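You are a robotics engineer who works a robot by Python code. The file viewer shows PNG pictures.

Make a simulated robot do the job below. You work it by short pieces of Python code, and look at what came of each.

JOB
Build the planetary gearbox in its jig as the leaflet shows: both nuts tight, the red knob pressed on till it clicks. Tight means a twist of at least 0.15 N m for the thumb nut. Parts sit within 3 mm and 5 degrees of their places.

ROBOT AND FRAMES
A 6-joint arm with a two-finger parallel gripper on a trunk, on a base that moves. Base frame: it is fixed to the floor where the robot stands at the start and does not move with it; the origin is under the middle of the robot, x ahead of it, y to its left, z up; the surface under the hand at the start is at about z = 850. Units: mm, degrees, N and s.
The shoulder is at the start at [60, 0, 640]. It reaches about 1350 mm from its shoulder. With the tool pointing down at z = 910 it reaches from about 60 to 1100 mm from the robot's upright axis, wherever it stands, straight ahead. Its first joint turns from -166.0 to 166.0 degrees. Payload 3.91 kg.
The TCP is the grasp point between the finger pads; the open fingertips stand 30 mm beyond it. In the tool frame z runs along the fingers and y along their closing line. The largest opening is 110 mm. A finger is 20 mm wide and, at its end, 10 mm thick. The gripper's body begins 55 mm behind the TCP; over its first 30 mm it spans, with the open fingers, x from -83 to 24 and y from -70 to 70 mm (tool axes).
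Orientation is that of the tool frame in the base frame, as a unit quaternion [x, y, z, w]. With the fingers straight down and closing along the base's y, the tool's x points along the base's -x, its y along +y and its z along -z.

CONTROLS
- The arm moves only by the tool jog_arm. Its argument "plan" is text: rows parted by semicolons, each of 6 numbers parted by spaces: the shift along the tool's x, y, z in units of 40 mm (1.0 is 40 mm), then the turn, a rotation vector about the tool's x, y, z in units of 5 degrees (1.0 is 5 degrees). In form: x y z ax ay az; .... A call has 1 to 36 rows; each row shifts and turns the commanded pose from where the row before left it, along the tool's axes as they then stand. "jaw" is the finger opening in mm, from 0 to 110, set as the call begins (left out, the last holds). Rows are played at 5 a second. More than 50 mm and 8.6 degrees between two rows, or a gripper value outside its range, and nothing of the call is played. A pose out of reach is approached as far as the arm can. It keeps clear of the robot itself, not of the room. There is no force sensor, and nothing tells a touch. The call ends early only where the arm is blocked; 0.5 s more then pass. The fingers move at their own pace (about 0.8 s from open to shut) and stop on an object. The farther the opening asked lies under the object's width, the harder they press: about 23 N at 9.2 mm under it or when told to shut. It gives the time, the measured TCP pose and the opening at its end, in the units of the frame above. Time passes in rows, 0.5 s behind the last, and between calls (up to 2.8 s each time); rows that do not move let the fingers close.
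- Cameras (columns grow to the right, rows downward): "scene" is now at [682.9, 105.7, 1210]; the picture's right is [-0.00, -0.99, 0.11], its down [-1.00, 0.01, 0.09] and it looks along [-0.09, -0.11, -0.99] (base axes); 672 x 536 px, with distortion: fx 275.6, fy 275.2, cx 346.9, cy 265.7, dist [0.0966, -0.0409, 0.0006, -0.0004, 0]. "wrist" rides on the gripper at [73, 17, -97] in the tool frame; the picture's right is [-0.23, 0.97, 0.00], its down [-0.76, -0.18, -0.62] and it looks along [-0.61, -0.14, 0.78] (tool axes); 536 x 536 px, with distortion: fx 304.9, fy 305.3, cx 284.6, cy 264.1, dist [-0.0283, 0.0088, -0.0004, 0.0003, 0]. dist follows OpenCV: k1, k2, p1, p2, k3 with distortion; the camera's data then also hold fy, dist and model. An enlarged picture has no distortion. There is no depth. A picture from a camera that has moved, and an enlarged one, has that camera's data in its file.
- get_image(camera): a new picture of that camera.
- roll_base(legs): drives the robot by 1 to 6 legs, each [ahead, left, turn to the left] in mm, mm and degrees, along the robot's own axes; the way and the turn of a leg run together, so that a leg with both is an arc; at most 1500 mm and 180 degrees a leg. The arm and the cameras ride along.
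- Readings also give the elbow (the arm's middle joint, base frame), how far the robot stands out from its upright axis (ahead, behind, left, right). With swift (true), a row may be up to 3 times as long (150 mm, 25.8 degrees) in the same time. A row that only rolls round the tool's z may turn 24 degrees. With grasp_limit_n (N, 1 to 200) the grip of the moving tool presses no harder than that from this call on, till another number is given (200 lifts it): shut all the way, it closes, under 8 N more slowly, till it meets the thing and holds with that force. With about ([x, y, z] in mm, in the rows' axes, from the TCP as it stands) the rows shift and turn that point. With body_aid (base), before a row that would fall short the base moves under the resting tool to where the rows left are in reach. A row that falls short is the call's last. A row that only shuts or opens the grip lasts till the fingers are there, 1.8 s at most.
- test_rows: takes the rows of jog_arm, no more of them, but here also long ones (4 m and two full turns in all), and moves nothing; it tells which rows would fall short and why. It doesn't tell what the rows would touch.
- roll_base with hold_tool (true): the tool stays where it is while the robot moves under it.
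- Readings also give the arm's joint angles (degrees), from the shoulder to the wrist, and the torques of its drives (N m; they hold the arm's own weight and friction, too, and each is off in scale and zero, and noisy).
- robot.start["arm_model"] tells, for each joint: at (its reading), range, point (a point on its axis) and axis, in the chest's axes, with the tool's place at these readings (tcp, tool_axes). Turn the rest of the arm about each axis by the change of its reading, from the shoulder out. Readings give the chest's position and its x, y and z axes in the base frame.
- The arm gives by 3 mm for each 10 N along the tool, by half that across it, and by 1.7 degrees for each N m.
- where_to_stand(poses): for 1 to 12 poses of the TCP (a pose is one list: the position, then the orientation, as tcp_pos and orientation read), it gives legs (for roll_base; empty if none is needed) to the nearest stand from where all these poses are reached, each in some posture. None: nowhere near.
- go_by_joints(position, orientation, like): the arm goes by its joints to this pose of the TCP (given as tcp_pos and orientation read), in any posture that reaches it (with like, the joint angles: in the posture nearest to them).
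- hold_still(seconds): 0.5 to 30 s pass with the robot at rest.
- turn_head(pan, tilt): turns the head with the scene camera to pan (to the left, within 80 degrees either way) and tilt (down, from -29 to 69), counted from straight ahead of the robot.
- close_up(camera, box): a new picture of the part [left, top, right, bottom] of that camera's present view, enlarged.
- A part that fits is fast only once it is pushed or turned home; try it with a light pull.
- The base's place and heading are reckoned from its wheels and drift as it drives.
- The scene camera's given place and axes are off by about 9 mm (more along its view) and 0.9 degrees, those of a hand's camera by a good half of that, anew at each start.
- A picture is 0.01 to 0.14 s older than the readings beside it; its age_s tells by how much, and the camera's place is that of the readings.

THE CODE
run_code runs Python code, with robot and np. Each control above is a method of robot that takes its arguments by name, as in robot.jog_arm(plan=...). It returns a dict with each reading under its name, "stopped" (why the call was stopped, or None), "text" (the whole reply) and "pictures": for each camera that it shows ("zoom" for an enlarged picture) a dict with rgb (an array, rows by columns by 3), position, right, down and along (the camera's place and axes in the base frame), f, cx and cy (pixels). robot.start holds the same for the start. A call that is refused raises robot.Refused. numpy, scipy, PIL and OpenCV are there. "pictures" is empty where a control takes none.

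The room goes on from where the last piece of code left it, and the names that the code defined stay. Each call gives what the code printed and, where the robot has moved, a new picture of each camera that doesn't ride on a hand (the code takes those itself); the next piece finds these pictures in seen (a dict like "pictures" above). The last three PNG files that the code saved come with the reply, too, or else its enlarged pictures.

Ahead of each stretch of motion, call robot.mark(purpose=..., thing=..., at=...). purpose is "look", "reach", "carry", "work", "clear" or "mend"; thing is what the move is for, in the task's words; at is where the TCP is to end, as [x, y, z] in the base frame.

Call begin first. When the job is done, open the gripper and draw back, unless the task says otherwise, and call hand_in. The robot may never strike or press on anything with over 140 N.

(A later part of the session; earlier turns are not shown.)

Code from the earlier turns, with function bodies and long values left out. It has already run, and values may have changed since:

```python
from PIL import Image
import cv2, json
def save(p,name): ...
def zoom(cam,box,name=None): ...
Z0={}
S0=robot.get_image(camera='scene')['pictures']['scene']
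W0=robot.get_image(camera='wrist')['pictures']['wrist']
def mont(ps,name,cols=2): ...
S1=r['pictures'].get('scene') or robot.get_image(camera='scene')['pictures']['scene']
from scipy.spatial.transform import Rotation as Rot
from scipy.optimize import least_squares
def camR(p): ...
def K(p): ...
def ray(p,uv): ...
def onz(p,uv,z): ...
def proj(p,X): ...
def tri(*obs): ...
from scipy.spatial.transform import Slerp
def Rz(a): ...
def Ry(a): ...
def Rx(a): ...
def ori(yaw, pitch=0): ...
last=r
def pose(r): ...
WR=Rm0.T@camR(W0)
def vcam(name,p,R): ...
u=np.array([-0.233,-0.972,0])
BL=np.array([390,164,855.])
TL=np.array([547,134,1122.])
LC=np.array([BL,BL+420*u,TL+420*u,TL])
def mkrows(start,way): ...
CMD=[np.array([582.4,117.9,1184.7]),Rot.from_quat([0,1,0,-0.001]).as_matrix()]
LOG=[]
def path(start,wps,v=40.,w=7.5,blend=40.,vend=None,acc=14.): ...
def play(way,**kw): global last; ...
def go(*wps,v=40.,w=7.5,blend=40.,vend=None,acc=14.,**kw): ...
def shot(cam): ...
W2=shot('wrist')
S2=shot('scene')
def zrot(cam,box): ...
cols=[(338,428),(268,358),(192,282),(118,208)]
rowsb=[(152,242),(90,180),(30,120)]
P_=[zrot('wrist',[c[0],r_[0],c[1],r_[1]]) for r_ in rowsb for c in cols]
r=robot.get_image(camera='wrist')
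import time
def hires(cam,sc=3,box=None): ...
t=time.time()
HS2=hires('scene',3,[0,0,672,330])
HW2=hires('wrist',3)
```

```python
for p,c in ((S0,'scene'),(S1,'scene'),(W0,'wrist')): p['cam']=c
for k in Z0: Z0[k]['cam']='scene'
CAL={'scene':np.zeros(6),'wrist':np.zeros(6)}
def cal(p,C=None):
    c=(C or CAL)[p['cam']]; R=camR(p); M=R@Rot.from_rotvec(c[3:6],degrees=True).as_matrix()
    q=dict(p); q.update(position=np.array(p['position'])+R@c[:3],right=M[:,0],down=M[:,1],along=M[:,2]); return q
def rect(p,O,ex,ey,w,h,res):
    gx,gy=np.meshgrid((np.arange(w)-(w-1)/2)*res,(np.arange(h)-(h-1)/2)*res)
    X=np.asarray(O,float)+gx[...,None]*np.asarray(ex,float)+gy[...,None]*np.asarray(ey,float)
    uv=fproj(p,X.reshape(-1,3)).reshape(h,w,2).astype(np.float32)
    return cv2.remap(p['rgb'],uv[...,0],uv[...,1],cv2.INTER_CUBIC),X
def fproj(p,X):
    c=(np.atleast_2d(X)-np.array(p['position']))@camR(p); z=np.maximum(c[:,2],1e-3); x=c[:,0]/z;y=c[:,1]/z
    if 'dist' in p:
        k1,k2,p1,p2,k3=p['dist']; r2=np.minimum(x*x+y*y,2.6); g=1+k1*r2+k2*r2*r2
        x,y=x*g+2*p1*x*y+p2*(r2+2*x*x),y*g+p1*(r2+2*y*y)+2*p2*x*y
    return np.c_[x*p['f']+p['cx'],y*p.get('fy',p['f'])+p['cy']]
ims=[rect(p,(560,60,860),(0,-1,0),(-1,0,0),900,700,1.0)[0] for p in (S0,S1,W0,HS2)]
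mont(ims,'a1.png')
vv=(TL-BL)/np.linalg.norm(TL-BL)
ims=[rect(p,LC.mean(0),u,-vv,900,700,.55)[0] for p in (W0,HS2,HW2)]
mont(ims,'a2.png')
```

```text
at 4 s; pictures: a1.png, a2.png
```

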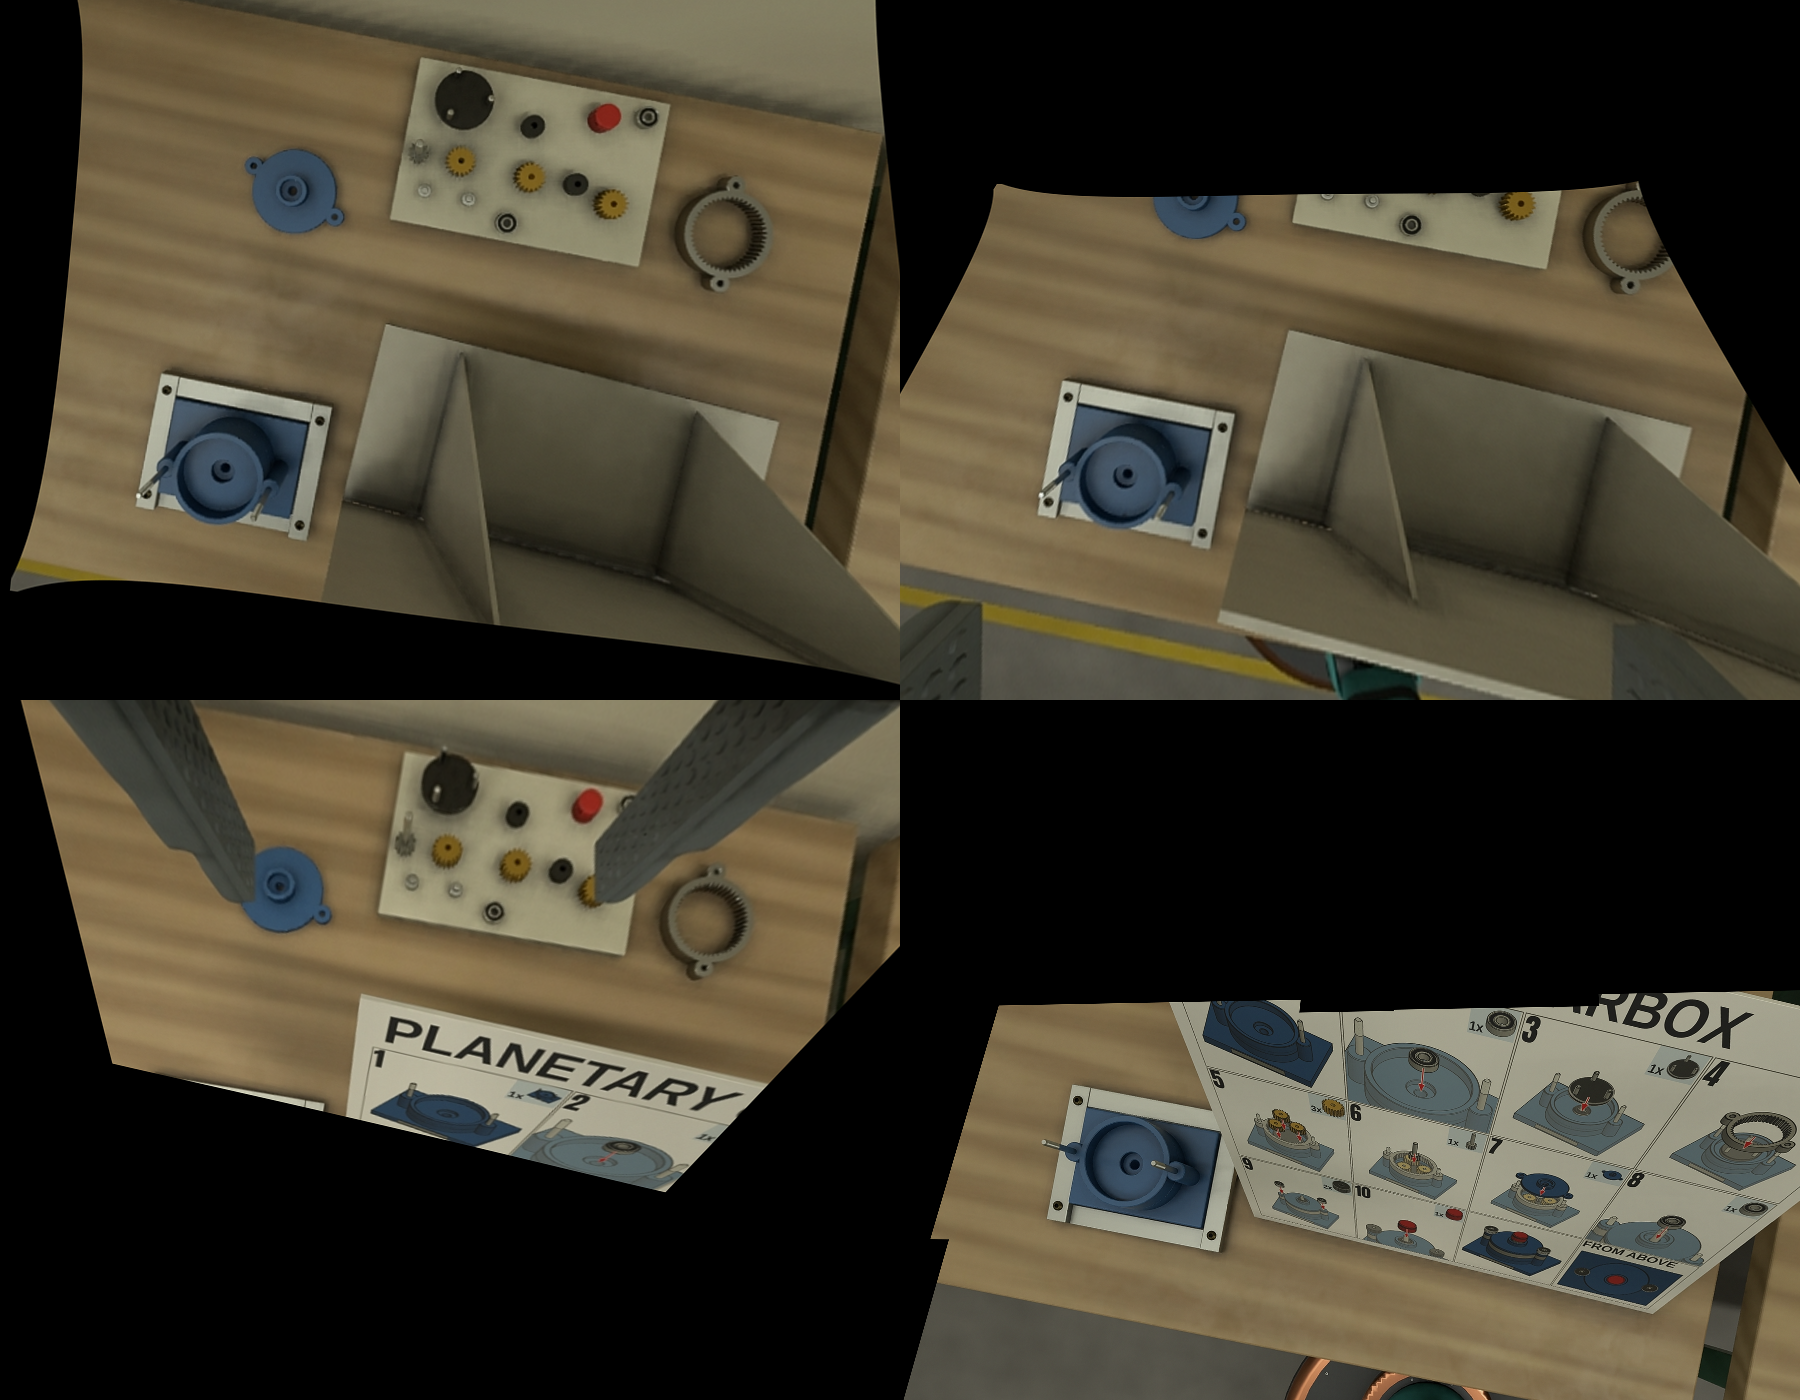

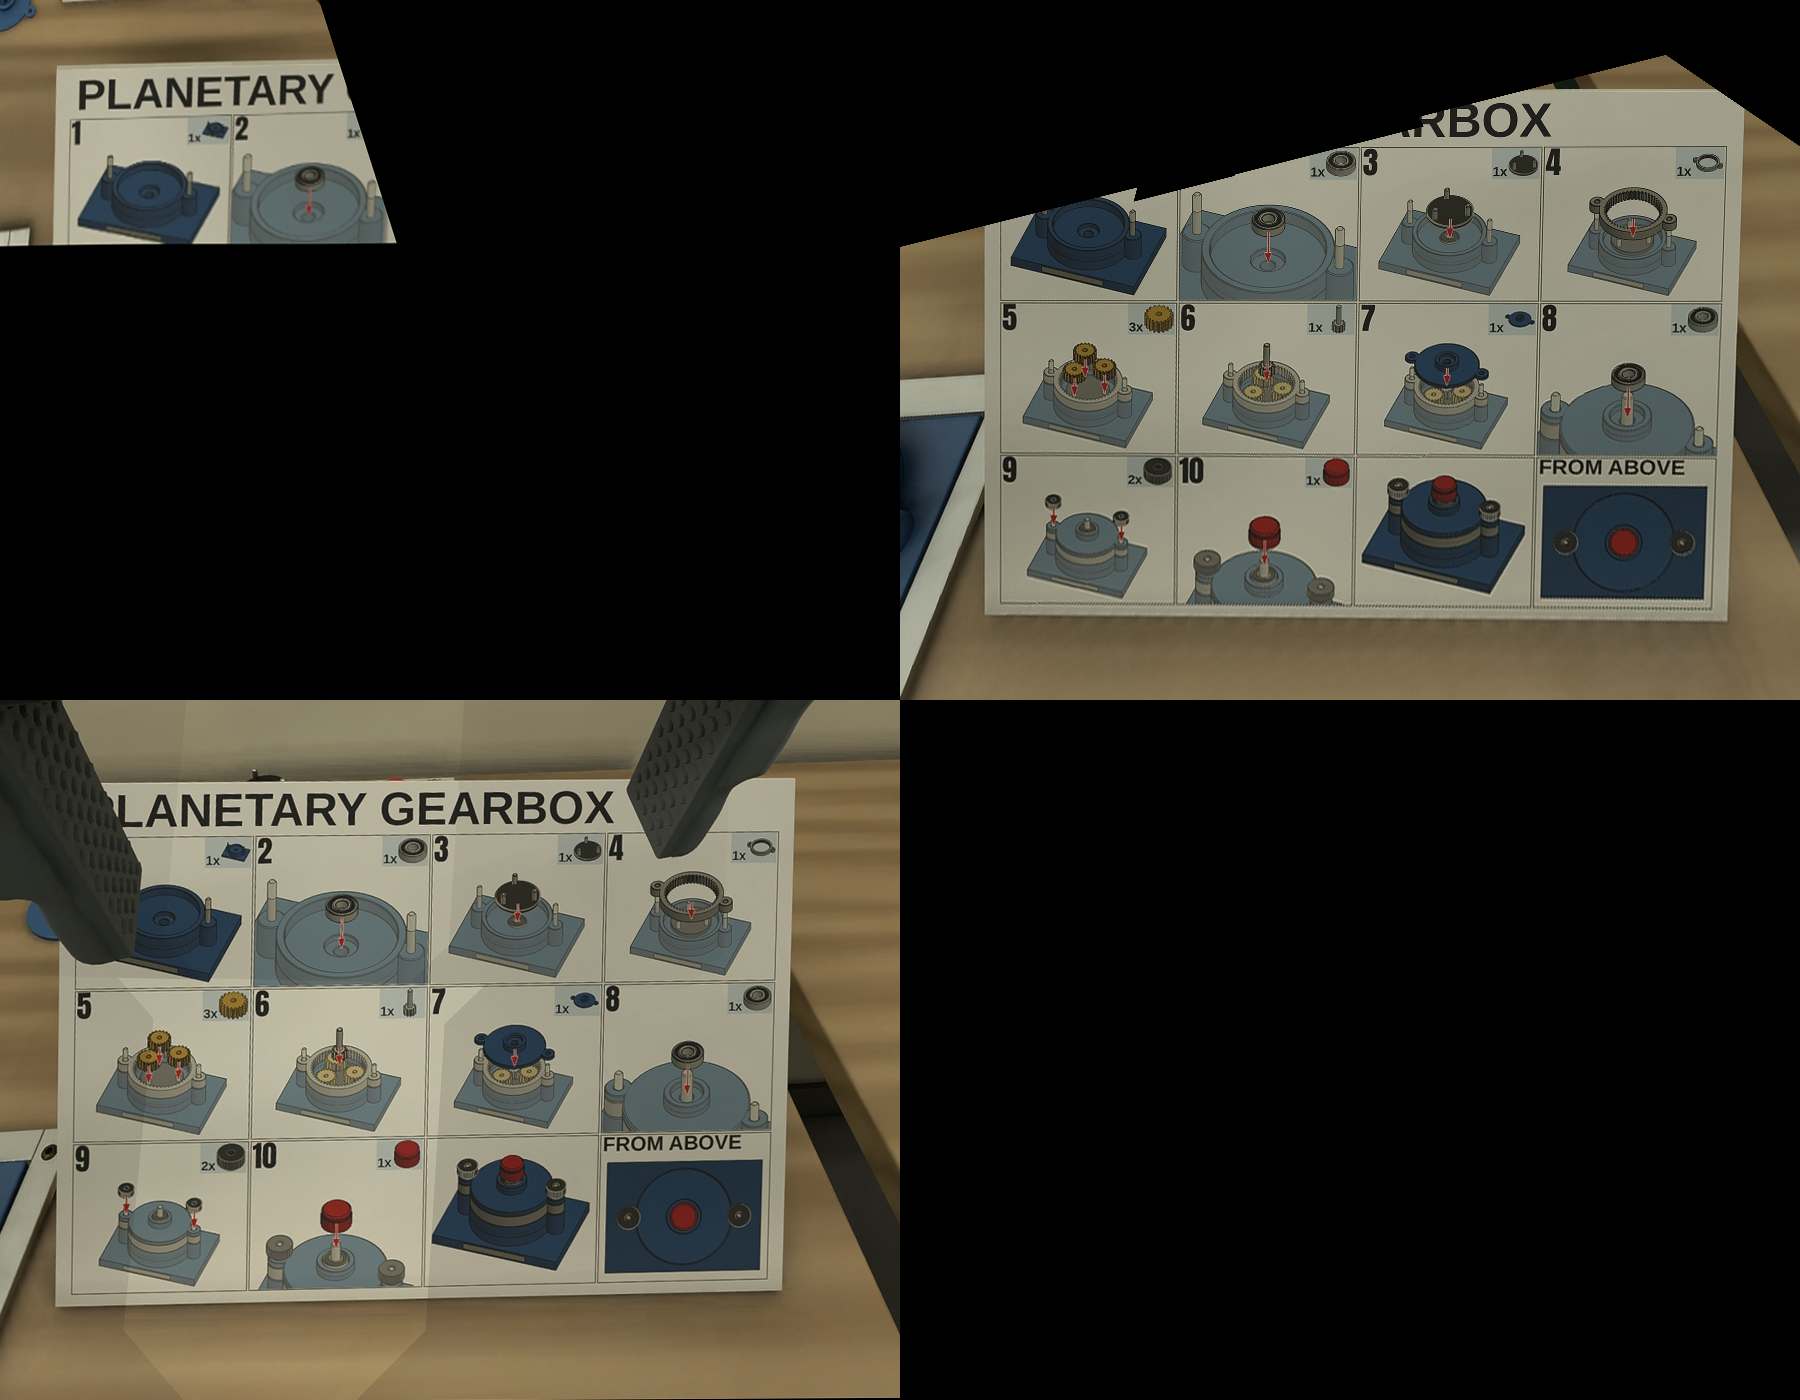

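```python
V={'S0':S0,'S1':S1,'W0':W0,'S2':HS2,'W2':HW2}
def seedT(v,x,y):
    X=np.array([560-(y%700-349.5),60-(x%900-449.5),860.]); return fproj(V[v],X)[0]
seeds={'scrFL':{'S0':(166,390),'S1':(1068,397),'S2':(1078,1100)},'scrFR':{'S0':(320,420),'S1':(1223,428)},'scrNR':{'S0':(300,524),'S1':(1203,533),'S2':(1211,1235)},
'scrNL':{'S2':(1058,1205),'S1':(1048,502)},
'trFL':{'S0':(421,58),'W0':(404,753)},'trNR':{'S0':(639,266),'S1':(1547,269),'W0':(625,955)},'trNL':{'S0':(391,218),'S1':(1293,223),'W0':(378,913)},
'lidR':{'S0':(336,216),'S1':(1237,221),'W0':(324,914)},'b1':{'S0':(507,223),'S1':(1411,225),'W0':(494,911)},
'p1':{'S0':(461,160),'W0':(447,849)},'p2':{'S0':(531,176),'W0':(516,863)},'p3':{'S0':(613,204),'S1':(1520,204)},
'ringN':{'S0':(720,284),'S1':(1630,286),'W0':(704,968)},'ringF':{'S0':(736,185),'W0':(717,871)},'plate':{'S0':(386,324),'S1':(1289,330)}}
OBS={n:{v:seedT(v,*xy) for v,xy in d.items()} for n,d in seeds.items()}
OBS['scrNR']['W2']=np.array([1354,30.]);OBS['scrFR']['W2']=np.array([1275,282.]);OBS['scrFL']['W2']=np.array([1571,259.])
def gray(I): return cv2.cvtColor(I,cv2.COLOR_RGB2GRAY).astype(np.float32)
def onplane(p,uv,O,nrm):
    o,v=ray(p,uv); return o+v*((O-o)@nrm)/(v@nrm)
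def ncc(pa,uva,pb,uvb,O,ex,ey,half,srch,res,blur=1.5):
    ex=np.asarray(ex,float);ey=np.asarray(ey,float);nrm=np.cross(ex,ey)
    A=onplane(pa,uva,O,nrm);B=onplane(pb,uvb,O,nrm); n=int(half/res);m=int(srch/res)
    T=cv2.GaussianBlur(gray(rect(pa,A,ex,ey,2*n+1,2*n+1,res)[0]),(0,0),blur); I=cv2.GaussianBlur(gray(rect(pb,B,ex,ey,2*(n+m)+1,2*(n+m)+1,res)[0]),(0,0),blur)
    c=cv2.matchTemplate(I,T,cv2.TM_CCOEFF_NORMED); j,i=np.unravel_index(c.argmax(),c.shape)
    if min(i,j)==0 or max(i,j)==2*m: return uvb,0
    dx=0.5*(c[j,i-1]-c[j,i+1])/(c[j,i-1]-2*c[j,i]+c[j,i+1]-1e-9);dy=0.5*(c[j-1,i]-c[j+1,i])/(c[j-1,i]-2*c[j,i]+c[j+1,i]-1e-9)
    return fproj(pb,B+ex*(i+dx-m)*res+ey*(j+dy-m)*res)[0],float(c.max())
for n,d in OBS.items():
    ks=list(d); out=[]
    for v in ks[1:]:
        uv,c=ncc(V[ks[0]],d[ks[0]],V[v],d[v],np.array([0,0,865.]),(0,-1,0),(-1,0,0),7.5,3,0.25,3)
        if c>0.8: d[v]=uv
        out.append((v,round(c,2)))
    print(n,out)
# leaflet
O=LC.mean(0); vv=vv-u*(vv@u); vv/=np.linalg.norm(vv); u=u/np.linalg.norm(u)
def seedL(v,x,y): return fproj(V[v],O+u*(x-449.5)*.55-vv*(y-349.5)*.55)[0]
IL={v:cv2.cvtColor(rect(V[v],O,u,-vv,900,700,.55)[0],cv2.COLOR_RGB2GRAY) for v in ('W0','S2','W2')}
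sift=cv2.SIFT_create(); KP={v:sift.detectAndCompute(I,None) for v,I in IL.items()}
Hh={}
for v in ('W0','S2'):
    ms=[a for a,b in cv2.BFMatcher().knnMatch(KP['W2'][1],KP[v][1],k=2) if a.distance<0.75*b.distance]
    a=np.float32([KP['W2'][0][m.queryIdx].pt for m in ms]);b=np.float32([KP[v][0][m.trainIdx].pt for m in ms])
    Hh[v],inl=cv2.findHomography(a,b,cv2.RANSAC,2.0); print(v,inl.sum())
mask=np.zeros((700,900),np.uint8);mask[90:600,150:770]=1;mask[280:600,65:150]=1;mask[:170,620:]=0
for k,(x,y) in enumerate(cv2.goodFeaturesToTrack(IL['W2'],70,0.05,35,mask=mask)[:,0]):
    d={'W2':seedL('W2',x,y)}
    for v in ('W0','S2'):
        q=Hh[v]@[x,y,1];q=q[:2]/q[2]
        if not(15<q[0]<885 and 15<q[1]<685) or IL[v][int(q[1])-15:int(q[1])+15,int(q[0])-15:int(q[0])+15].min()==0: continue
        uv,c=ncc(V['W2'],d['W2'],V[v],seedL(v,*q),O,u,-vv,7,2,.25,3)
        if c>0.88: d[v]=uv
    if len(d)>1: OBS['L%d'%k]=d
OBS['TL']={'S1':np.array([291.5,342.5]),'W0':np.array([315.3,121.5])}
print(len(OBS))
def BA(OBS,V,sig=0.0008):
    names=list(OBS); vs=sorted({v for d in OBS.values() for v in d})
    rays={}
    for n in names:
        for v,uv in OBS[n].items():
            rays[n,v]=camR(V[v]).T@ray(V[v],uv)[1]
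    def res(x,ret=False):
        C={'scene':x[:6],'wrist':x[6:12]}; cams={}
        for i,v in enumerate(vs):
            q=cal(V[v],C); e=x[12+6*i:18+6*i]; cams[v]=(q['position']+e[:3],Rot.from_rotvec(e[3:],degrees=True).as_matrix()@camR(q))
        out=[];XX={}
        for n in names:
            A=np.zeros((3,3));b=np.zeros(3);L=[]
            for v in OBS[n]:
                o,R=cams[v];d=R@rays[n,v];M=np.eye(3)-np.outer(d,d);A+=M;b+=M@o;L.append((o,M))
            X=np.linalg.solve(A,b);XX[n]=X
            for o,M in L: out+=list(M@(X-o)/np.linalg.norm(X-o)/sig)
        if ret: return XX,np.array(out)
        return np.r_[out,x[:3]/6,x[3:6]/0.6,x[6:9]/3.5,x[9:12]/0.35,(x[12:].reshape(-1,6)/[.3,.3,.3,.06,.06,.06]).ravel()]
    s=least_squares(res,np.zeros(12+6*len(vs)),loss='soft_l1',f_scale=1.5)
    XX,o=res(s.x,True); cov=np.linalg.inv(s.jac.T@s.jac)
    print('scene',s.x[:6],'wrist',s.x[6:12],'rms',np.sqrt((o**2).mean()),'\nsd',np.sqrt(np.diag(cov))[:12]); print(vs,s.x[12:].reshape(-1,6))
    return s.x,XX
x,XX=BA(OBS,V)
for n,X in XX.items():
    if n[0]!='L': print(n,X)
```

```text
scrFL [('S1', 1.0), ('S2', 0.98), ('W2', 0.97)]
scrFR [('S1', 0.99), ('W2', 0.97)]
scrNR [('S1', 0.99), ('S2', 0.98), ('W2', 0.98)]
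scrNL [('S1', 0.96)]
trFL [('W0', 0.98)]
trNR [('S1', 0.99), ('W0', 0.99)]
trNL [('S1', 0.99), ('W0', 0.99)]
lidR [('S1', 0.96), ('W0', 0.8)]
b1 [('S1', 0.95), ('W0', 0.86)]
p1 [('W0', 0.99)]
p2 [('W0', 0.99)]
p3 [('S1', 1.0)]
ringN [('S1', 0.99), ('W0', 0.96)]
ringF [('W0', 0.92)]
plate [('S1', 0.99)]
W0 73
S2 413
80
scene [-4.36 -9.6  -7.18  0.   -0.43 -1.22] wrist [-1.53  1.24 -9.28 -0.28 -0.25 -0.16] rms 0.1839068997548412 
sd [3.29 1.28 1.61 0.17 0.18 0.1  3.27 1.62 1.55 0.17 0.11 0.17]
['S0', 'S1', 'S2', 'W0', 'W2'] [[-0.1  -0.11 -0.01 -0.01  0.02 -0.  ]
 [ 0.1   0.15 -0.19 -0.03 -0.02  0.01]
 [-0.02 -0.03  0.15  0.05 -0.01  0.  ]
 [-0.   -0.05  0.18  0.   -0.04  0.01]
 [ 0.02  0.05 -0.14 -0.01  0.03 -0.02]]
scrFL [517.59 356.91 855.87]
scrFR [490.79 196.33 856.16]
scrNR [382.49 214.84 855.71]
scrNL [409.63 374.83 855.62]
trFL [864.94 100.1  856.88]
trNR [ 656.7  -126.91  856.54]
trNL [700.53 127.3  855.3 ]
lidR [701.68 185.31 848.26]
b1 [697.7   10.27 863.44]
p1 [758.58  58.95 871.28]
p2 [744.25 -10.19 870.93]
p3 [718.42 -91.36 869.95]
ringN [ 640.8  -204.93  861.35]
ringF [ 740.57 -218.78  860.62]
plate [589.49 130.46 849.34]
TL [ 548.21  139.45 1113.42]
at 4 s; pictures: none, as the robot has not moved
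```

```python
def zshot(cam,box):
    p=zoom(cam,box); p['cam']=cam; p['tool']=pose(last); return p
FZ=[zshot('scene',[40,320,208,454]),zshot('scene',[470,315,638,449]),zshot('wrist',[120,205,210,295]),zshot('wrist',[385,160,475,250])]
def bright(I,g=0.6): return (255*(I/255.)**g).astype(np.uint8)
mont([bright(p['rgb']) for p in FZ],'f.png')
for p in FZ: print(p['f'],p['cx'],p['cy'])
```

```text
1150.7 1220.5 -214.1
1146.6 -483.9 -193.9
1790.3 975.0 351.0
1776.7 -586.5 615.0
at 4 s; pictures: f.png
```

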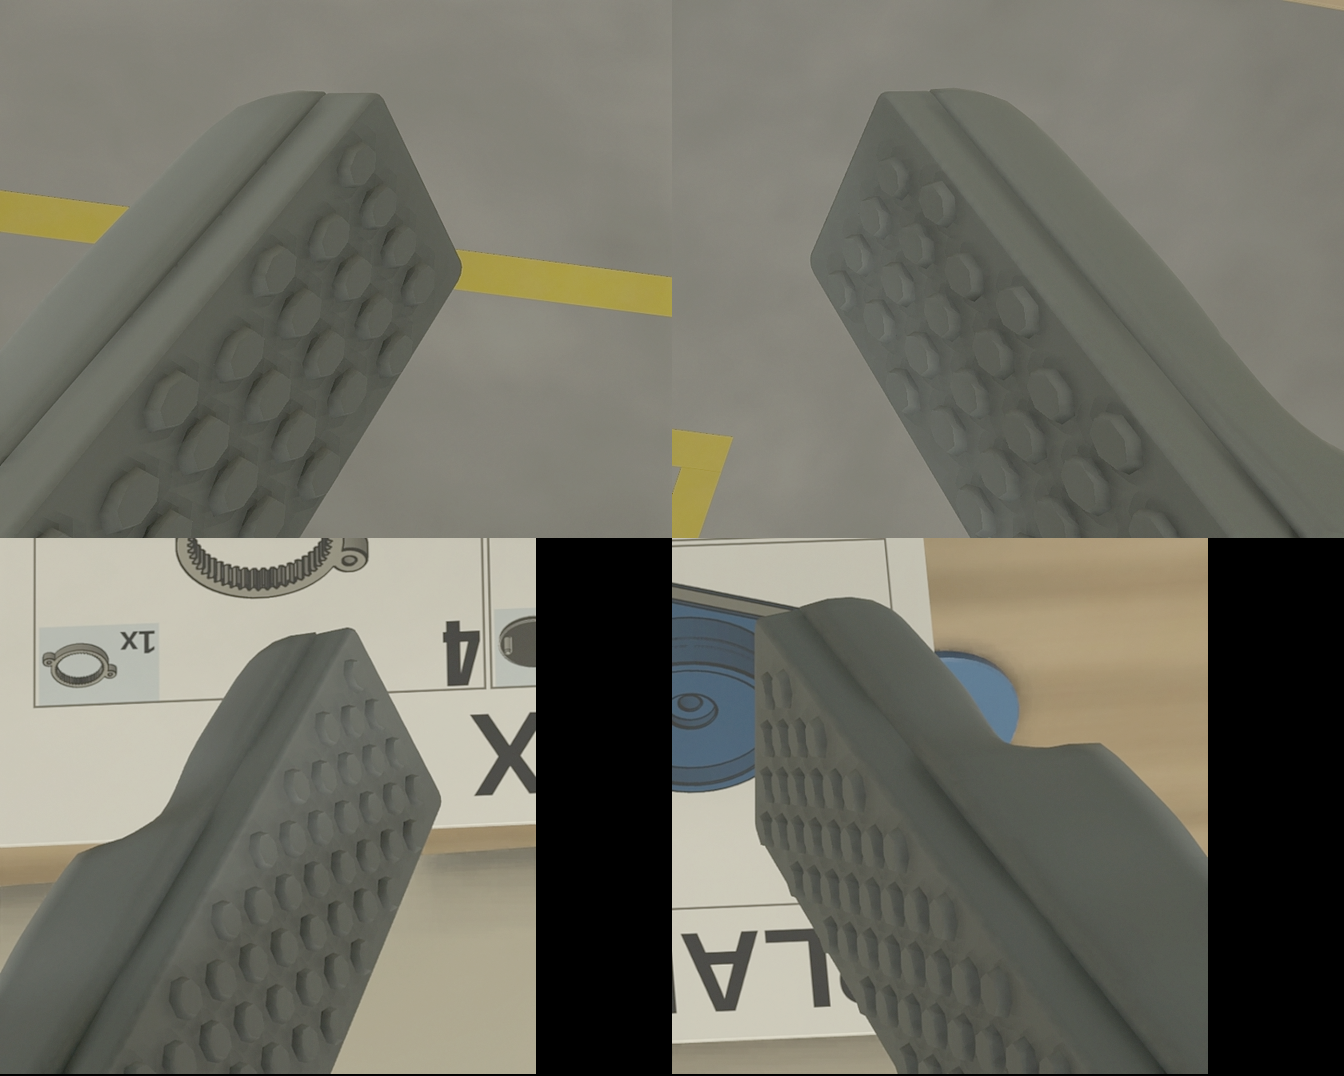

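```python
print(last['pictures'].keys(), robot.start['pictures'].keys())
for nm,rr in (('last',last),('start',robot.start)):
    a,A=pose(rr)
    for k,p in rr['pictures'].items(): print(nm,k,p['position'],A.T@(p['position']-a),(A.T@camR(p)).round(4).tolist())
print((camR(W2).T@(S2['position']-W2['position'])),camR(W0).T@(S1['position']-W0['position']))
print(Rot.from_matrix(camR(W2).T@camR(S2)).as_rotvec(degrees=True),Rot.from_matrix(camR(W0).T@camR(S1)).as_rotvec(degrees=True))
print(WR.round(4).tolist(), (pose(last)[1].T@camR(W2)).round(4).tolist())
print([m for m in dir(robot) if not m.startswith('_')])
```

```text
dict_keys([]) dict_keys(['scene', 'wrist'])
start scene [ 682.9  105.7 1210. ] [-100.45  -12.2   -25.5 ] [[0.0004, 0.9962, 0.0872], [-0.9936, 0.0103, -0.1123], [-0.1128, -0.0866, 0.9898]]
start wrist [ 508.1  134.5 1281.3] [ 74.49  16.6  -96.45] [[-0.2263, -0.7613, -0.6076], [0.9741, -0.1766, -0.1416], [0.0005, -0.6239, 0.7815]]
[  7.74  59.04 135.44] [  8.14  59.72 135.5 ]
[ -2.89 -93.43 138.04] [ -2.88 -93.56 138.01]
[[-0.2263, -0.7613, -0.6076], [0.9741, -0.1766, -0.1416], [0.0005, -0.6239, 0.7815]] [[-0.2268, -0.7627, -0.6057], [0.9739, -0.1768, -0.1422], [0.0013, -0.6221, 0.7829]]
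['Refused', 'start']
at 4 s; pictures: none, as the robot has not moved
```

```python
last=robot.hold_still(seconds=0.5); print(last['text'])
a,A=pose(last); Wn=shot('wrist'); Sn=shot('scene')
print(Wn['position'],A.T@(Wn['position']-a),(A.T@camR(Wn)).round(4).tolist()); print(Sn['position'],A.T@(Sn['position']-a))
```

```text
clock: 4.4
tcp_pos: [296.8, -20.5, 1280.3]
orientation: [-0.001, 0.99, -0.002, 0.141]
opening: 110.1
joint angles: [6.2, -31.7, 0.0, 92.2, 1.7, 103.3, -5.8]
joint torques: [-0.24, 10.15, -0.28, -14.79, 0.08, -0.46, -0.16]
elbow: [-211.1, 27.7, 1169.5]
robot x, y, heading: [-2.5, 4.5, -0.1]
stands out: [377.0, 305.0, 305.0, 305.0]
chest position: [60.5, -0.1, 639.3]
chest axes: [[1.0, 0.0, -0.0001], [0.0, 1.0, -0.0001], [0.0001, 0.0001, 1.0]]
head pan, tilt: [-3.0, 30.0]
[ 199.8   -3.2 1354.2] [ 72.47  17.12 -98.11] [[-0.2259, -0.7623, -0.6065], [0.9742, -0.1779, -0.1392], [-0.0018, -0.6223, 0.7828]]
[ 342.9  -24.9 1323.8] [-56.4   -4.65 -28.88]
at 4 s; pictures: scene
```

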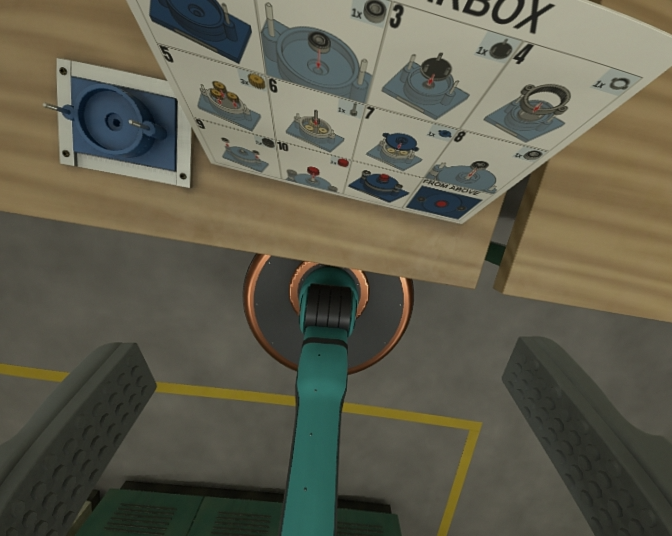

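```python
Wt=np.array([73.3,17.0,-97.2])
def wtool(w): # tool pose from a wrist picture's reported pose
    R=camR(w)@WR.T; return np.array(w['position'])-R@Wt,R
pT,RT=wtool(W2)
St=RT.T@(S2['position']-pT); SR=RT.T@camR(S2); print(St)
def ctool(p):
    t,Q=(Wt,WR) if p['cam']=='wrist' else (St,SR)
    R=camR(p)@Q.T; return np.array(p['position'])-R@t,R
FO=[(FZ[0],(380,94),(-1,1)),(FZ[0],(464,266),(1,1)),(FZ[1],(211,92),(-1,-1)),(FZ[1],(137,259),(1,-1)),
    (FZ[2],(353,89),(1,-1)),(FZ[2],(442,262),(-1,-1)),(FZ[3],(83,81),(1,1)),(FZ[3],(83,295),(-1,1))]
def BA(OBS,V,sig=0.0005,sp=(.6,.6,.6,.06,.06,.06),show=True):
    names=list(OBS); vs=sorted({v for d in OBS.values() for v in d})
    grp=sorted({V[v].get('grp',v) for v in vs})
    rays={(n,v):camR(V[v]).T@ray(V[v],uv)[1] for n in names for v,uv in OBS[n].items()}
    def res(x,ret=False):
        C={'scene':x[:6],'wrist':x[6:12]}; cams={}
        for v in vs:
            i=grp.index(V[v].get('grp',v))
            q=cal(V[v],C); e=x[18+6*i:24+6*i]; E=Rot.from_rotvec(e[3:],degrees=True).as_matrix(); t0=ctool(V[v])[0]
            cams[v]=(t0+E@(q['position']-t0)+e[:3],E@camR(q))
        out=[];XX={}
        for n in names:
            A=np.zeros((3,3));b=np.zeros(3);L=[]
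            for v in OBS[n]:
                o,R=cams[v];d=R@rays[n,v];M=np.eye(3)-np.outer(d,d);A+=M;b+=M@o;L.append((o,M))
            X=np.linalg.solve(A,b);XX[n]=X
            for o,M in L: out+=list(M@(X-o)/np.linalg.norm(X-o)/sig)
        fo=[]
        for p,uv,(sx,sy) in FO:
            t,R=ctool(p); X=t+R@(np.array([sx*(10+x[15]),sy*(55.4+x[16]),30])+x[12:15])
            fo+=list((fproj(cal(p,C),X)[0]-uv)/2.5)
        if ret: return XX,np.array(out),np.array(fo)
        return np.r_[out,fo,x[:3]/6,x[3:6]/0.6,x[6:9]/3.5,x[9:12]/0.35,x[12:15]/[1,.5,1],x[15:18]/0.5,(x[18:].reshape(-1,6)/sp).ravel()]
    s=least_squares(res,np.zeros(18+6*len(grp)),loss='soft_l1',f_scale=2.5)
    XX,o,fo=res(s.x,True); cov=np.linalg.inv(s.jac.T@s.jac)
    print('scene',s.x[:6],'wrist',s.x[6:12],'fing',s.x[12:17],'rms',np.sqrt((o**2).mean()),'\nsd',np.sqrt(np.diag(cov))[:17],'\nfo',fo*2.5); print(grp,'\n',s.x[18:].reshape(-1,6))
    return s.x,XX
HS2['grp']=HW2['grp']='P2'; S0['grp']=W0['grp']='P0'
x,XX=BA(OBS,V)
for n,X in XX.items():
    if n[0]!='L': print(n,X)
```

```text
[-55.7   -5.06 -28.18]
scene [-4.54 -8.6  -9.03  0.09 -0.32 -1.34] wrist [ -0.8    2.3  -10.62  -0.31  -0.31  -0.33] fing [ 2.04  0.04  0.33 -0.45  0.26] rms 0.27755830633100553 
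sd [0.53 0.72 0.96 0.15 0.09 0.04 0.61 0.9  0.79 0.14 0.07 0.06 0.81 0.49 0.75 0.1  0.21] 
fo [ 0.55 -3.12  0.24  3.01 -0.   -1.67  0.51  2.45  0.53 -1.02 -0.46 -3.13  1.23  5.17  0.08 -0.7 ]
['P0', 'P2', 'S1'] 
 [[-0.23 -0.28  0.4   0.06 -0.07  0.04]
 [ 0.34 -0.14  0.02  0.03 -0.   -0.04]
 [-0.11  0.42 -0.42 -0.1   0.05  0.01]]
scrFL [517.21 355.9  858.14]
scrFR [490.78 195.68 858.26]
scrNR [382.57 213.95 857.7 ]
scrNL [409.39 373.67 857.59]
trFL [865.78 100.51 858.03]
trNR [ 657.4  -127.27  858.4 ]
trNL [700.48 127.36 857.38]
lidR [701.46 185.34 850.39]
b1 [698.01  10.27 865.42]
p1 [758.83  59.09 873.18]
p2 [744.67 -10.17 872.88]
p3 [719.05 -91.39 872.  ]
ringN [ 641.68 -205.52  863.17]
ringF [ 741.67 -219.27  862.46]
plate [589.62 130.19 851.99]
TL [ 548.11  139.58 1115.18]
at 4 s; pictures: none, as the robot has not moved
```

```python
CAL={'scene':x[:6].copy(),'wrist':x[6:12].copy()}
LP=np.array([X for n,X in XX.items() if n[0]=='L']); c0=LP.mean(0); nl=np.linalg.svd(LP-c0)[2][2]; nl*=np.sign(nl[2]); print('normal',nl)
w2=cal(HW2)
cor=[onplane(w2,uv,c0,nl) for uv in [(1249,107),(354,126),(351,769),(1260,731)]]; print(cor)
uL=cor[1]-cor[0]; print(np.linalg.norm(uL),uL/np.linalg.norm(uL),np.linalg.norm(cor[2]-cor[1]))
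TR=cor[2]; TL=TR-uL; print(TL,TR)
s0=cal(S0)
picks={n:onz(s0,uv,z) for n,(uv,z) in dict(b1=((395,238),865),car=((364,135),866),ring=((557,244),863),p1=((360,188),872),p2=((414,202),872),p3=((475,223),872),sun=((328,180),880),b2=((507,154),865),n1=((418,159),872),n2=((450,207),872),knob=((474,152),882),lid=((217,209),860)).items()}
def forearm(S,Wc):
    d=Wc-S; h=np.hypot(*d[:2]); e=np.r_[d[:2]/h,0]; D=np.hypot(h,d[2]); L1,L2=595,np.hypot(557,46)
    th=np.arctan2(d[2],h)+np.arccos((L1**2+D**2-L2**2)/(2*L1*D)); E=S+L1*(np.cos(th)*e+np.array([0,0,np.sin(th)]))
    v=E-Wc; a=np.arctan2(v[2],-v@e)+np.arctan2(46,557)
    return E,Wc+557*(-np.cos(a)*e+np.array([0,0,np.sin(a)])),np.degrees(th)
def segd(a,b,c,d):
    t=np.linspace(0,1,280)[:,None]; P=a+t*(b-a); s=np.clip((P-c)@(d-c)/((d-c)@(d-c)),0,1)[:,None]
    q=np.linalg.norm(P-c-s*(d-c),axis=1); return q.min(),t[q.argmin(),0]*557
tipz=dict(b1=859,car=859,ring=852,p1=867,p2=867,p3=867,sun=885,b2=860,n1=862,n2=862,knob=868,lid=855)
for st in [(0,0),(50,0),(80,200),(110,350),(140,500),(160,650),(0,-300)]:
    S=np.array([60+st[0],st[1],640.]); o=[]
    for n,p in picks.items():
        r_=[]
        for tilt in (0,15):
            e=p-S;e[2]=0;e/=np.linalg.norm(e); Wc=np.r_[p[:2],tipz[n]]+235*(np.sin(np.radians(tilt))*e+np.array([0,0,np.cos(np.radians(tilt))]))
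            r_.append(int(segd(Wc,forearm(S,Wc)[1],TL,TR)[0]))
        o.append('%s %d/%d'%(n,*r_))
    print(st,'  '.join(o))
print(picks)
print([onz(cal(HS2),fproj(HS2,onz(S2,uv,848))[0],848) for uv in [(0,210),(250,253),(478,289)]])
```

```text
normal [-0.85  0.19  0.5 ]
[array([402.06, 172.44, 854.92]), array([ 310.98, -236.58,  857.23]), array([ 456.12, -268.8 , 1115.67]), array([ 543.37,  119.07, 1114.96])]
419.03651072424867 [-0.22 -0.98  0.01] 298.15175229732256
[ 547.2   140.21 1113.36] [ 456.12 -268.8  1115.67]
(0, 0) b1 38/47  car 58/55  ring 44/51  p1 54/58  p2 54/59  p3 52/59  sun 64/65  b2 63/60  n1 60/60  n2 52/58  knob 65/63  lid 46/50
(50, 0) b1 40/52  car 67/69  ring 47/58  p1 58/66  p2 58/66  p3 55/65  sun 68/73  b2 71/73  n1 66/71  n2 56/65  knob 73/75  lid 47/54
(80, 200) b1 39/51  car 66/70  ring 48/54  p1 57/65  p2 57/65  p3 56/63  sun 67/74  b2 68/66  n1 65/70  n2 55/63  knob 71/71  lid 90/96
(110, 350) b1 41/51  car 73/75  ring 44/42  p1 60/67  p2 58/63  p3 56/59  sun 80/85  b2 62/53  n1 64/65  n2 56/60  knob 68/63  lid 130/133
(140, 500) b1 42/47  car 105/103  ring 29/12  p1 83/85  p2 58/57  p3 50/45  sun 108/110  b2 44/19  n1 71/66  n2 51/48  knob 58/44  lid 163/165
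(160, 650) b1 51/49  car 136/134  ring 17/78  p1 107/105  p2 69/64  p3 30/14  sun 133/132  b2 46/86  n1 92/88  n2 47/39  knob 66/67  lid 184/185
(0, -300) b1 44/48  car 52/35  ring 49/59  p1 54/48  p2 58/57  p3 58/62  sun 59/48  b2 69/63  n1 61/53  n2 58/59  knob 68/61  lid 25/13
{'b1': array([698.07,  11.09, 865.  ]), 'car': array([821.88,  55.85, 866.  ]), 'ring': array([ 694.08, -210.67,  863.  ]), 'p1': array([758.14,  59.82, 872.  ]), 'p2': array([743.51,  -9.33, 872.  ]), 'p3': array([719.12, -90.62, 872.  ]), 'sun': array([764.14,  99.56, 880.  ]), 'b2': array([ 807.44, -129.52,  865.  ]), 'n1': array([795.33, -11.42, 872.  ]), 'n2': array([738.53, -56.37, 872.  ]), 'knob': array([802.83, -76.45, 882.  ]), 'lid': array([727.06, 231.03, 860.  ])}
[array([325.47, 501.21, 848.  ]), array([258.57, 128.  , 848.  ]), array([ 191.85, -282.93,  848.  ])]
at 4 s; pictures: none, as the robot has not moved
```

```python
print('far edge',[onz(s0,uv,848) for uv in [(200,45),(328,83),(523,134),(668,168)]])
print('far edge w2',[onz(w2,uv,848) for uv in [(0,816),(330,795),(1400,715),(1600,700)]])
for uv in [(285,340),(330,337),(305,381),(350,378)]:
    print(uv,[onz(w2,uv,z) for z in (0,100)])
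p=zshot('wrist',[65,85,155,175]); q=zshot('scene',[450,160,562,250]);q2=zshot('scene',[450,220,562,310])
mont([bright(p['rgb']),bright(q['rgb']),bright(q2['rgb']),bright(cv2.resize(W0['rgb'][170:310,0:140],None,fx=3.8,fy=3.8,interpolation=cv2.INTER_CUBIC))],'g.png')
```

```text
far edge [array([911.9 , 246.37, 848.  ]), array([885.46,  99.78, 848.  ]), array([ 839.06, -160.56,  848.  ]), array([ 803.93, -379.73,  848.  ])]
far edge w2 [array([ 716.02, -901.59,  848.  ]), array([ 771.94, -600.67,  848.  ]), array([935.09, 375.93, 848.  ]), array([965.04, 555.66, 848.  ])]
(285, 340) [array([ 724.44, -901.  ,    0.  ]), array([ 685.36, -835.07,  100.  ])]
(330, 337) [array([ 736.24, -835.77,    0.  ]), array([ 696.29, -774.63,  100.  ])]
(305, 381) [array([ 786.31, -916.45,    0.  ]), array([ 742.69, -849.39,  100.  ])]
(350, 378) [array([ 798.56, -848.7 ,    0.  ]), array([ 754.04, -786.61,  100.  ])]
at 4 s; pictures: g.png
```

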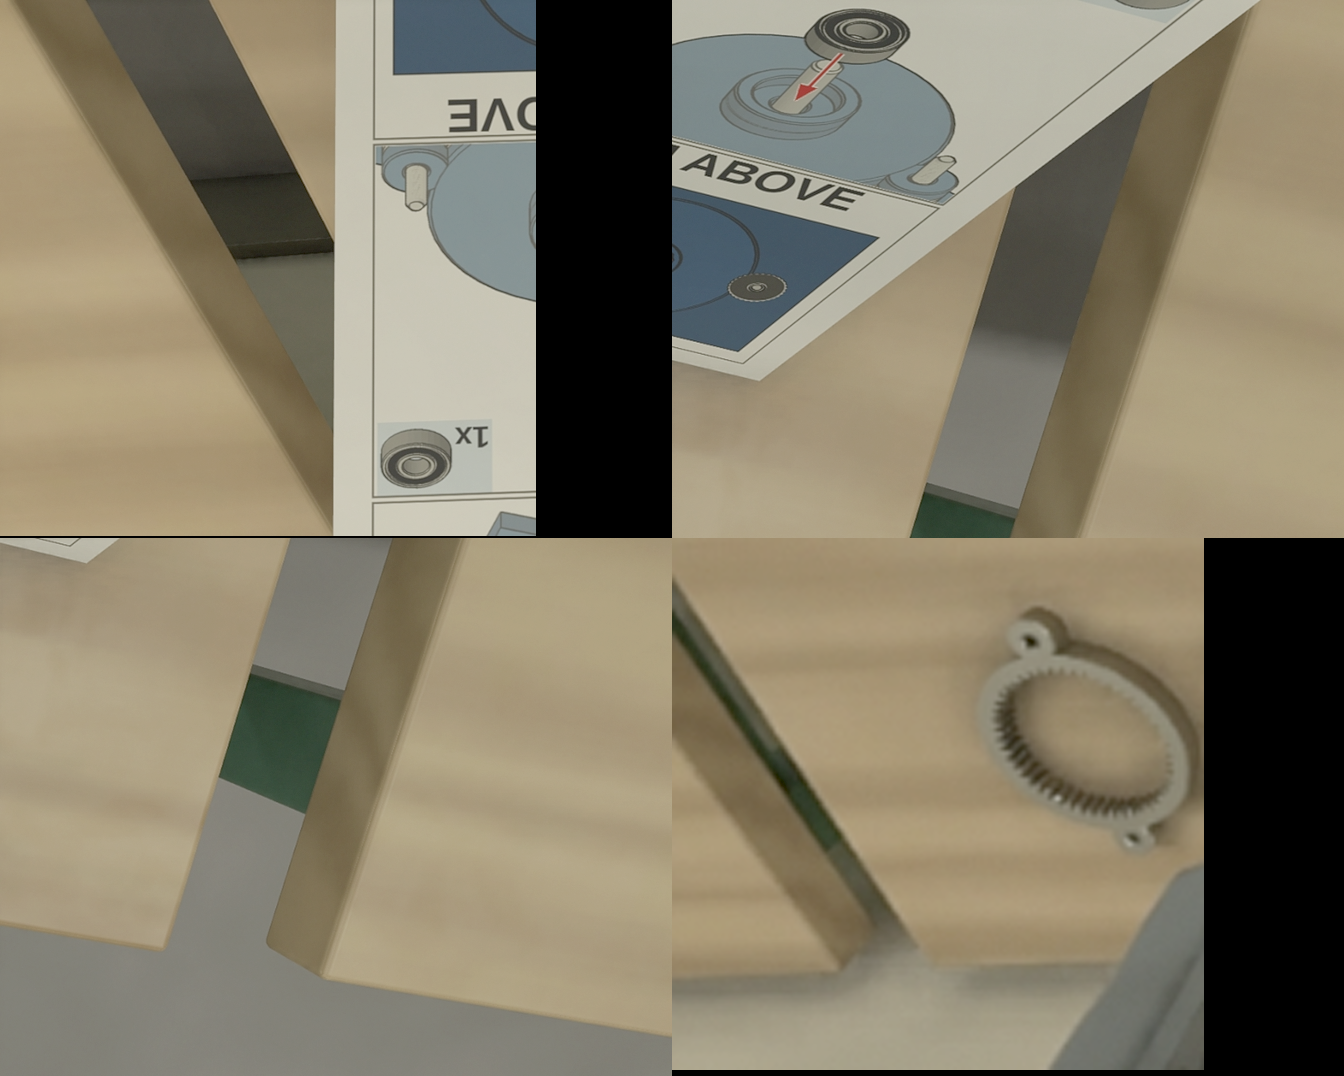

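```python
def intool(p):
    q=cal(p); t,R=ctool(p); M=R.T@camR(q); q.update(position=R.T@(q['position']-t),right=M[:,0],down=M[:,1],along=M[:,2]); return q
wt=intool(W2); st=intool(S2); print(wt['position'],st['position'])
for nm,uv in dict(railL_low=(62,348),railL_up=(35,402),railL_up2=(44,410),mid_low=(290,300),mid_up=(290,372),scr1=(87,358),scr2=(162,347),scr3=(378,316),scr4=(481,300),tealL=(0,455)).items():
    print(nm,[onplane(wt,uv,np.array([xx,0,0.]),np.array([1.,0,0])) for xx in (12,16,20,24)])
HWf=hires('wrist',2,[0,150,536,536]); Image.fromarray(bright(HWf['rgb'])).save('h.png')
ims=[bright(rect(intool(HWf),(xx,0,-40),(0,1,0),(0,0,1),900,700,0.22)[0]) for xx in (10,20)]
mont(ims,'h2.png')
```

```text
[  78.18   17.31 -106.93] [-67.66  -0.34 -31.46]
railL_low [array([ 12.  , -75.32, -46.71]), array([ 16.  , -69.72, -50.35]), array([ 20.  , -64.12, -53.99]), array([ 24.  , -58.52, -57.63])]
railL_up [array([ 12.  , -71.78, -65.66]), array([ 16.  , -66.39, -68.16]), array([ 20.  , -61.01, -70.65]), array([ 24.  , -55.62, -73.15])]
railL_up2 [array([ 12.  , -66.69, -68.42]), array([ 16.  , -61.62, -70.75]), array([ 20.  , -56.54, -73.07]), array([ 24.  , -51.46, -75.4 ])]
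mid_low [array([ 12.  ,   3.16, -40.71]), array([ 16.  ,   4.01, -44.71]), array([ 20.  ,   4.87, -48.72]), array([ 24.  ,   5.72, -52.72])]
mid_up [array([ 12.  ,   3.02, -65.35]), array([ 16.  ,   3.88, -67.87]), array([ 20.  ,   4.75, -70.38]), array([ 24.  ,   5.61, -72.89])]
scr1 [array([ 12.  , -62.26, -52.35]), array([ 16.  , -57.45, -55.65]), array([ 20.  , -52.64, -58.95]), array([ 24.  , -47.83, -62.25])]
scr2 [array([ 12.  , -36.29, -52.04]), array([ 16.  , -33.05, -55.36]), array([ 20.  , -29.81, -58.68]), array([ 24.  , -26.57, -61.99])]
scr3 [array([ 12.  ,  27.34, -51.87]), array([ 16.  ,  26.73, -55.19]), array([ 20.  ,  26.12, -58.52]), array([ 24.  ,  25.52, -61.85])]
scr4 [array([ 12. ,  53.7, -51.6]), array([ 16.  ,  51.5 , -54.94]), array([ 20.  ,  49.3 , -58.29]), array([ 24.  ,  47.1 , -61.63])]
tealL [array([ 12.  , -71.88, -79.32]), array([ 16.  , -66.49, -80.99]), array([ 20.  , -61.1 , -82.66]), array([ 24.  , -55.71, -84.33])]
at 4 s; pictures: h.png, h2.png
```

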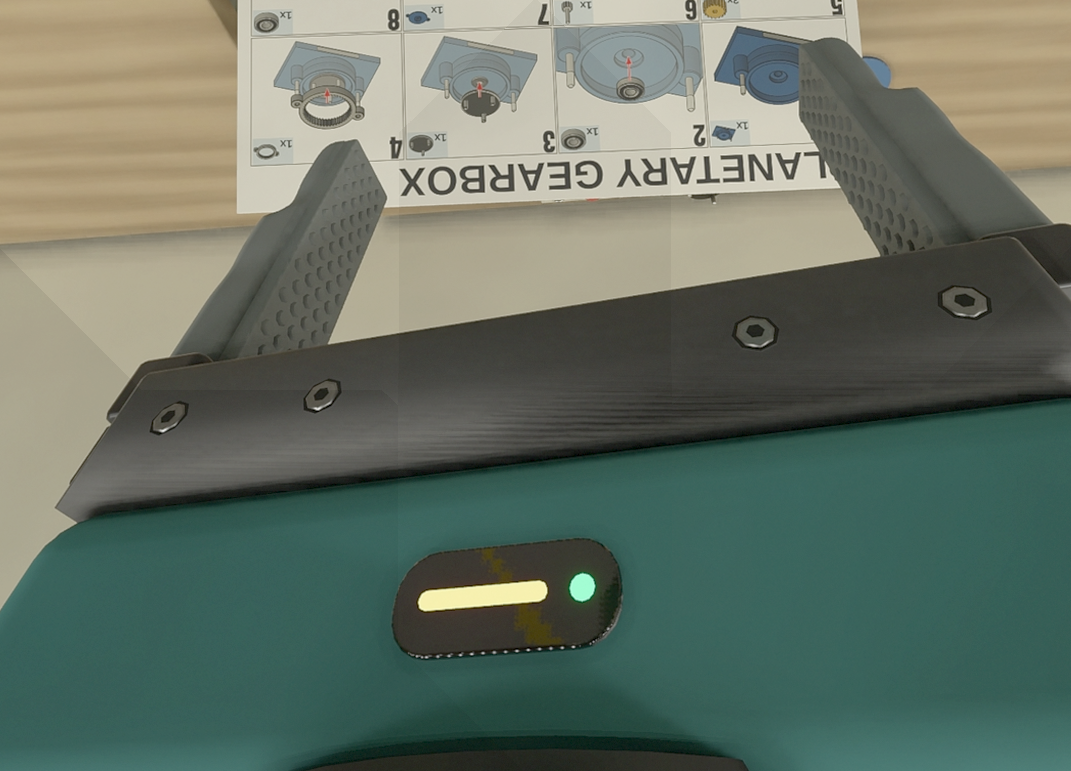

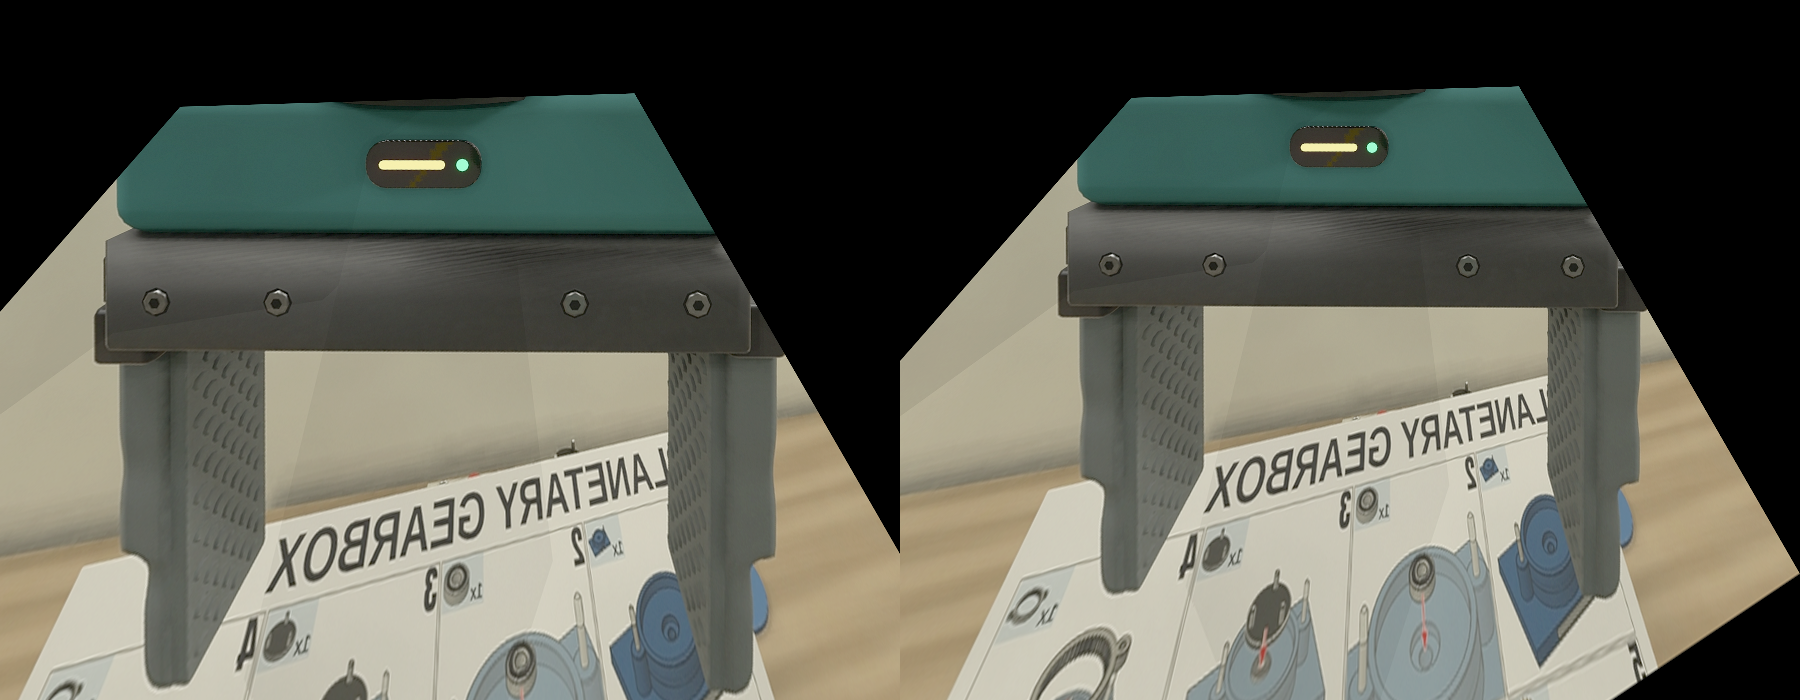

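```python
print(robot.test_rows(plan=mkrows(CMD,[(np.array([610,-60,1240.]),ori(80))]))['text'])
robot.mark(purpose='reach',thing='bearing',at=[610,-60,1240])
go(((610,-60,1240),ori(80)))
print(last['text'])
W3=shot('wrist');S3=shot('scene'); print(ctool(W3)[0],ctool(S3)[0])
save(W3,'w.png')
```

```text
every row is in reach
t 8.0 tcp [ 609.3  -60.4 1239.9] err [-0.7 -0.4 -0.1] rot [-0.01 -0.16  0.02] open 110.1 tq [-0.16, -24.62, 0.51, -16.82, 0.23, 0.17, -0.08]
clock: 8.0
tcp_pos: [609.3, -60.4, 1239.9]
orientation: [-0.643, 0.766, -0.001, 0.001]
opening: 110.1
joint angles: [6.3, -0.3, 0.0, 72.2, 0.0, 107.8, -86.3]
joint torques: [-0.16, -24.62, 0.51, -16.82, 0.23, 0.17, -0.08]
elbow: [102.5, -4.3, 1232.7]
joints allow a turn about the tool's z of: [230.0, -60.0]
robot x, y, heading: [-2.5, 4.5, -0.1]
stands out: [681.0, 305.0, 305.0, 305.0]
chest position: [61.4, 0.6, 639.6]
chest axes: [[1.0, 0.0, -0.0029], [0.0, 1.0, 0.0002], [0.0029, -0.0002, 1.0]]
head pan, tilt: [-3.0, 30.0]
[ 608.53  -60.55 1240.24] [ 609.95  -61.43 1240.74]
at 8 s; pictures: scene, w.png
```

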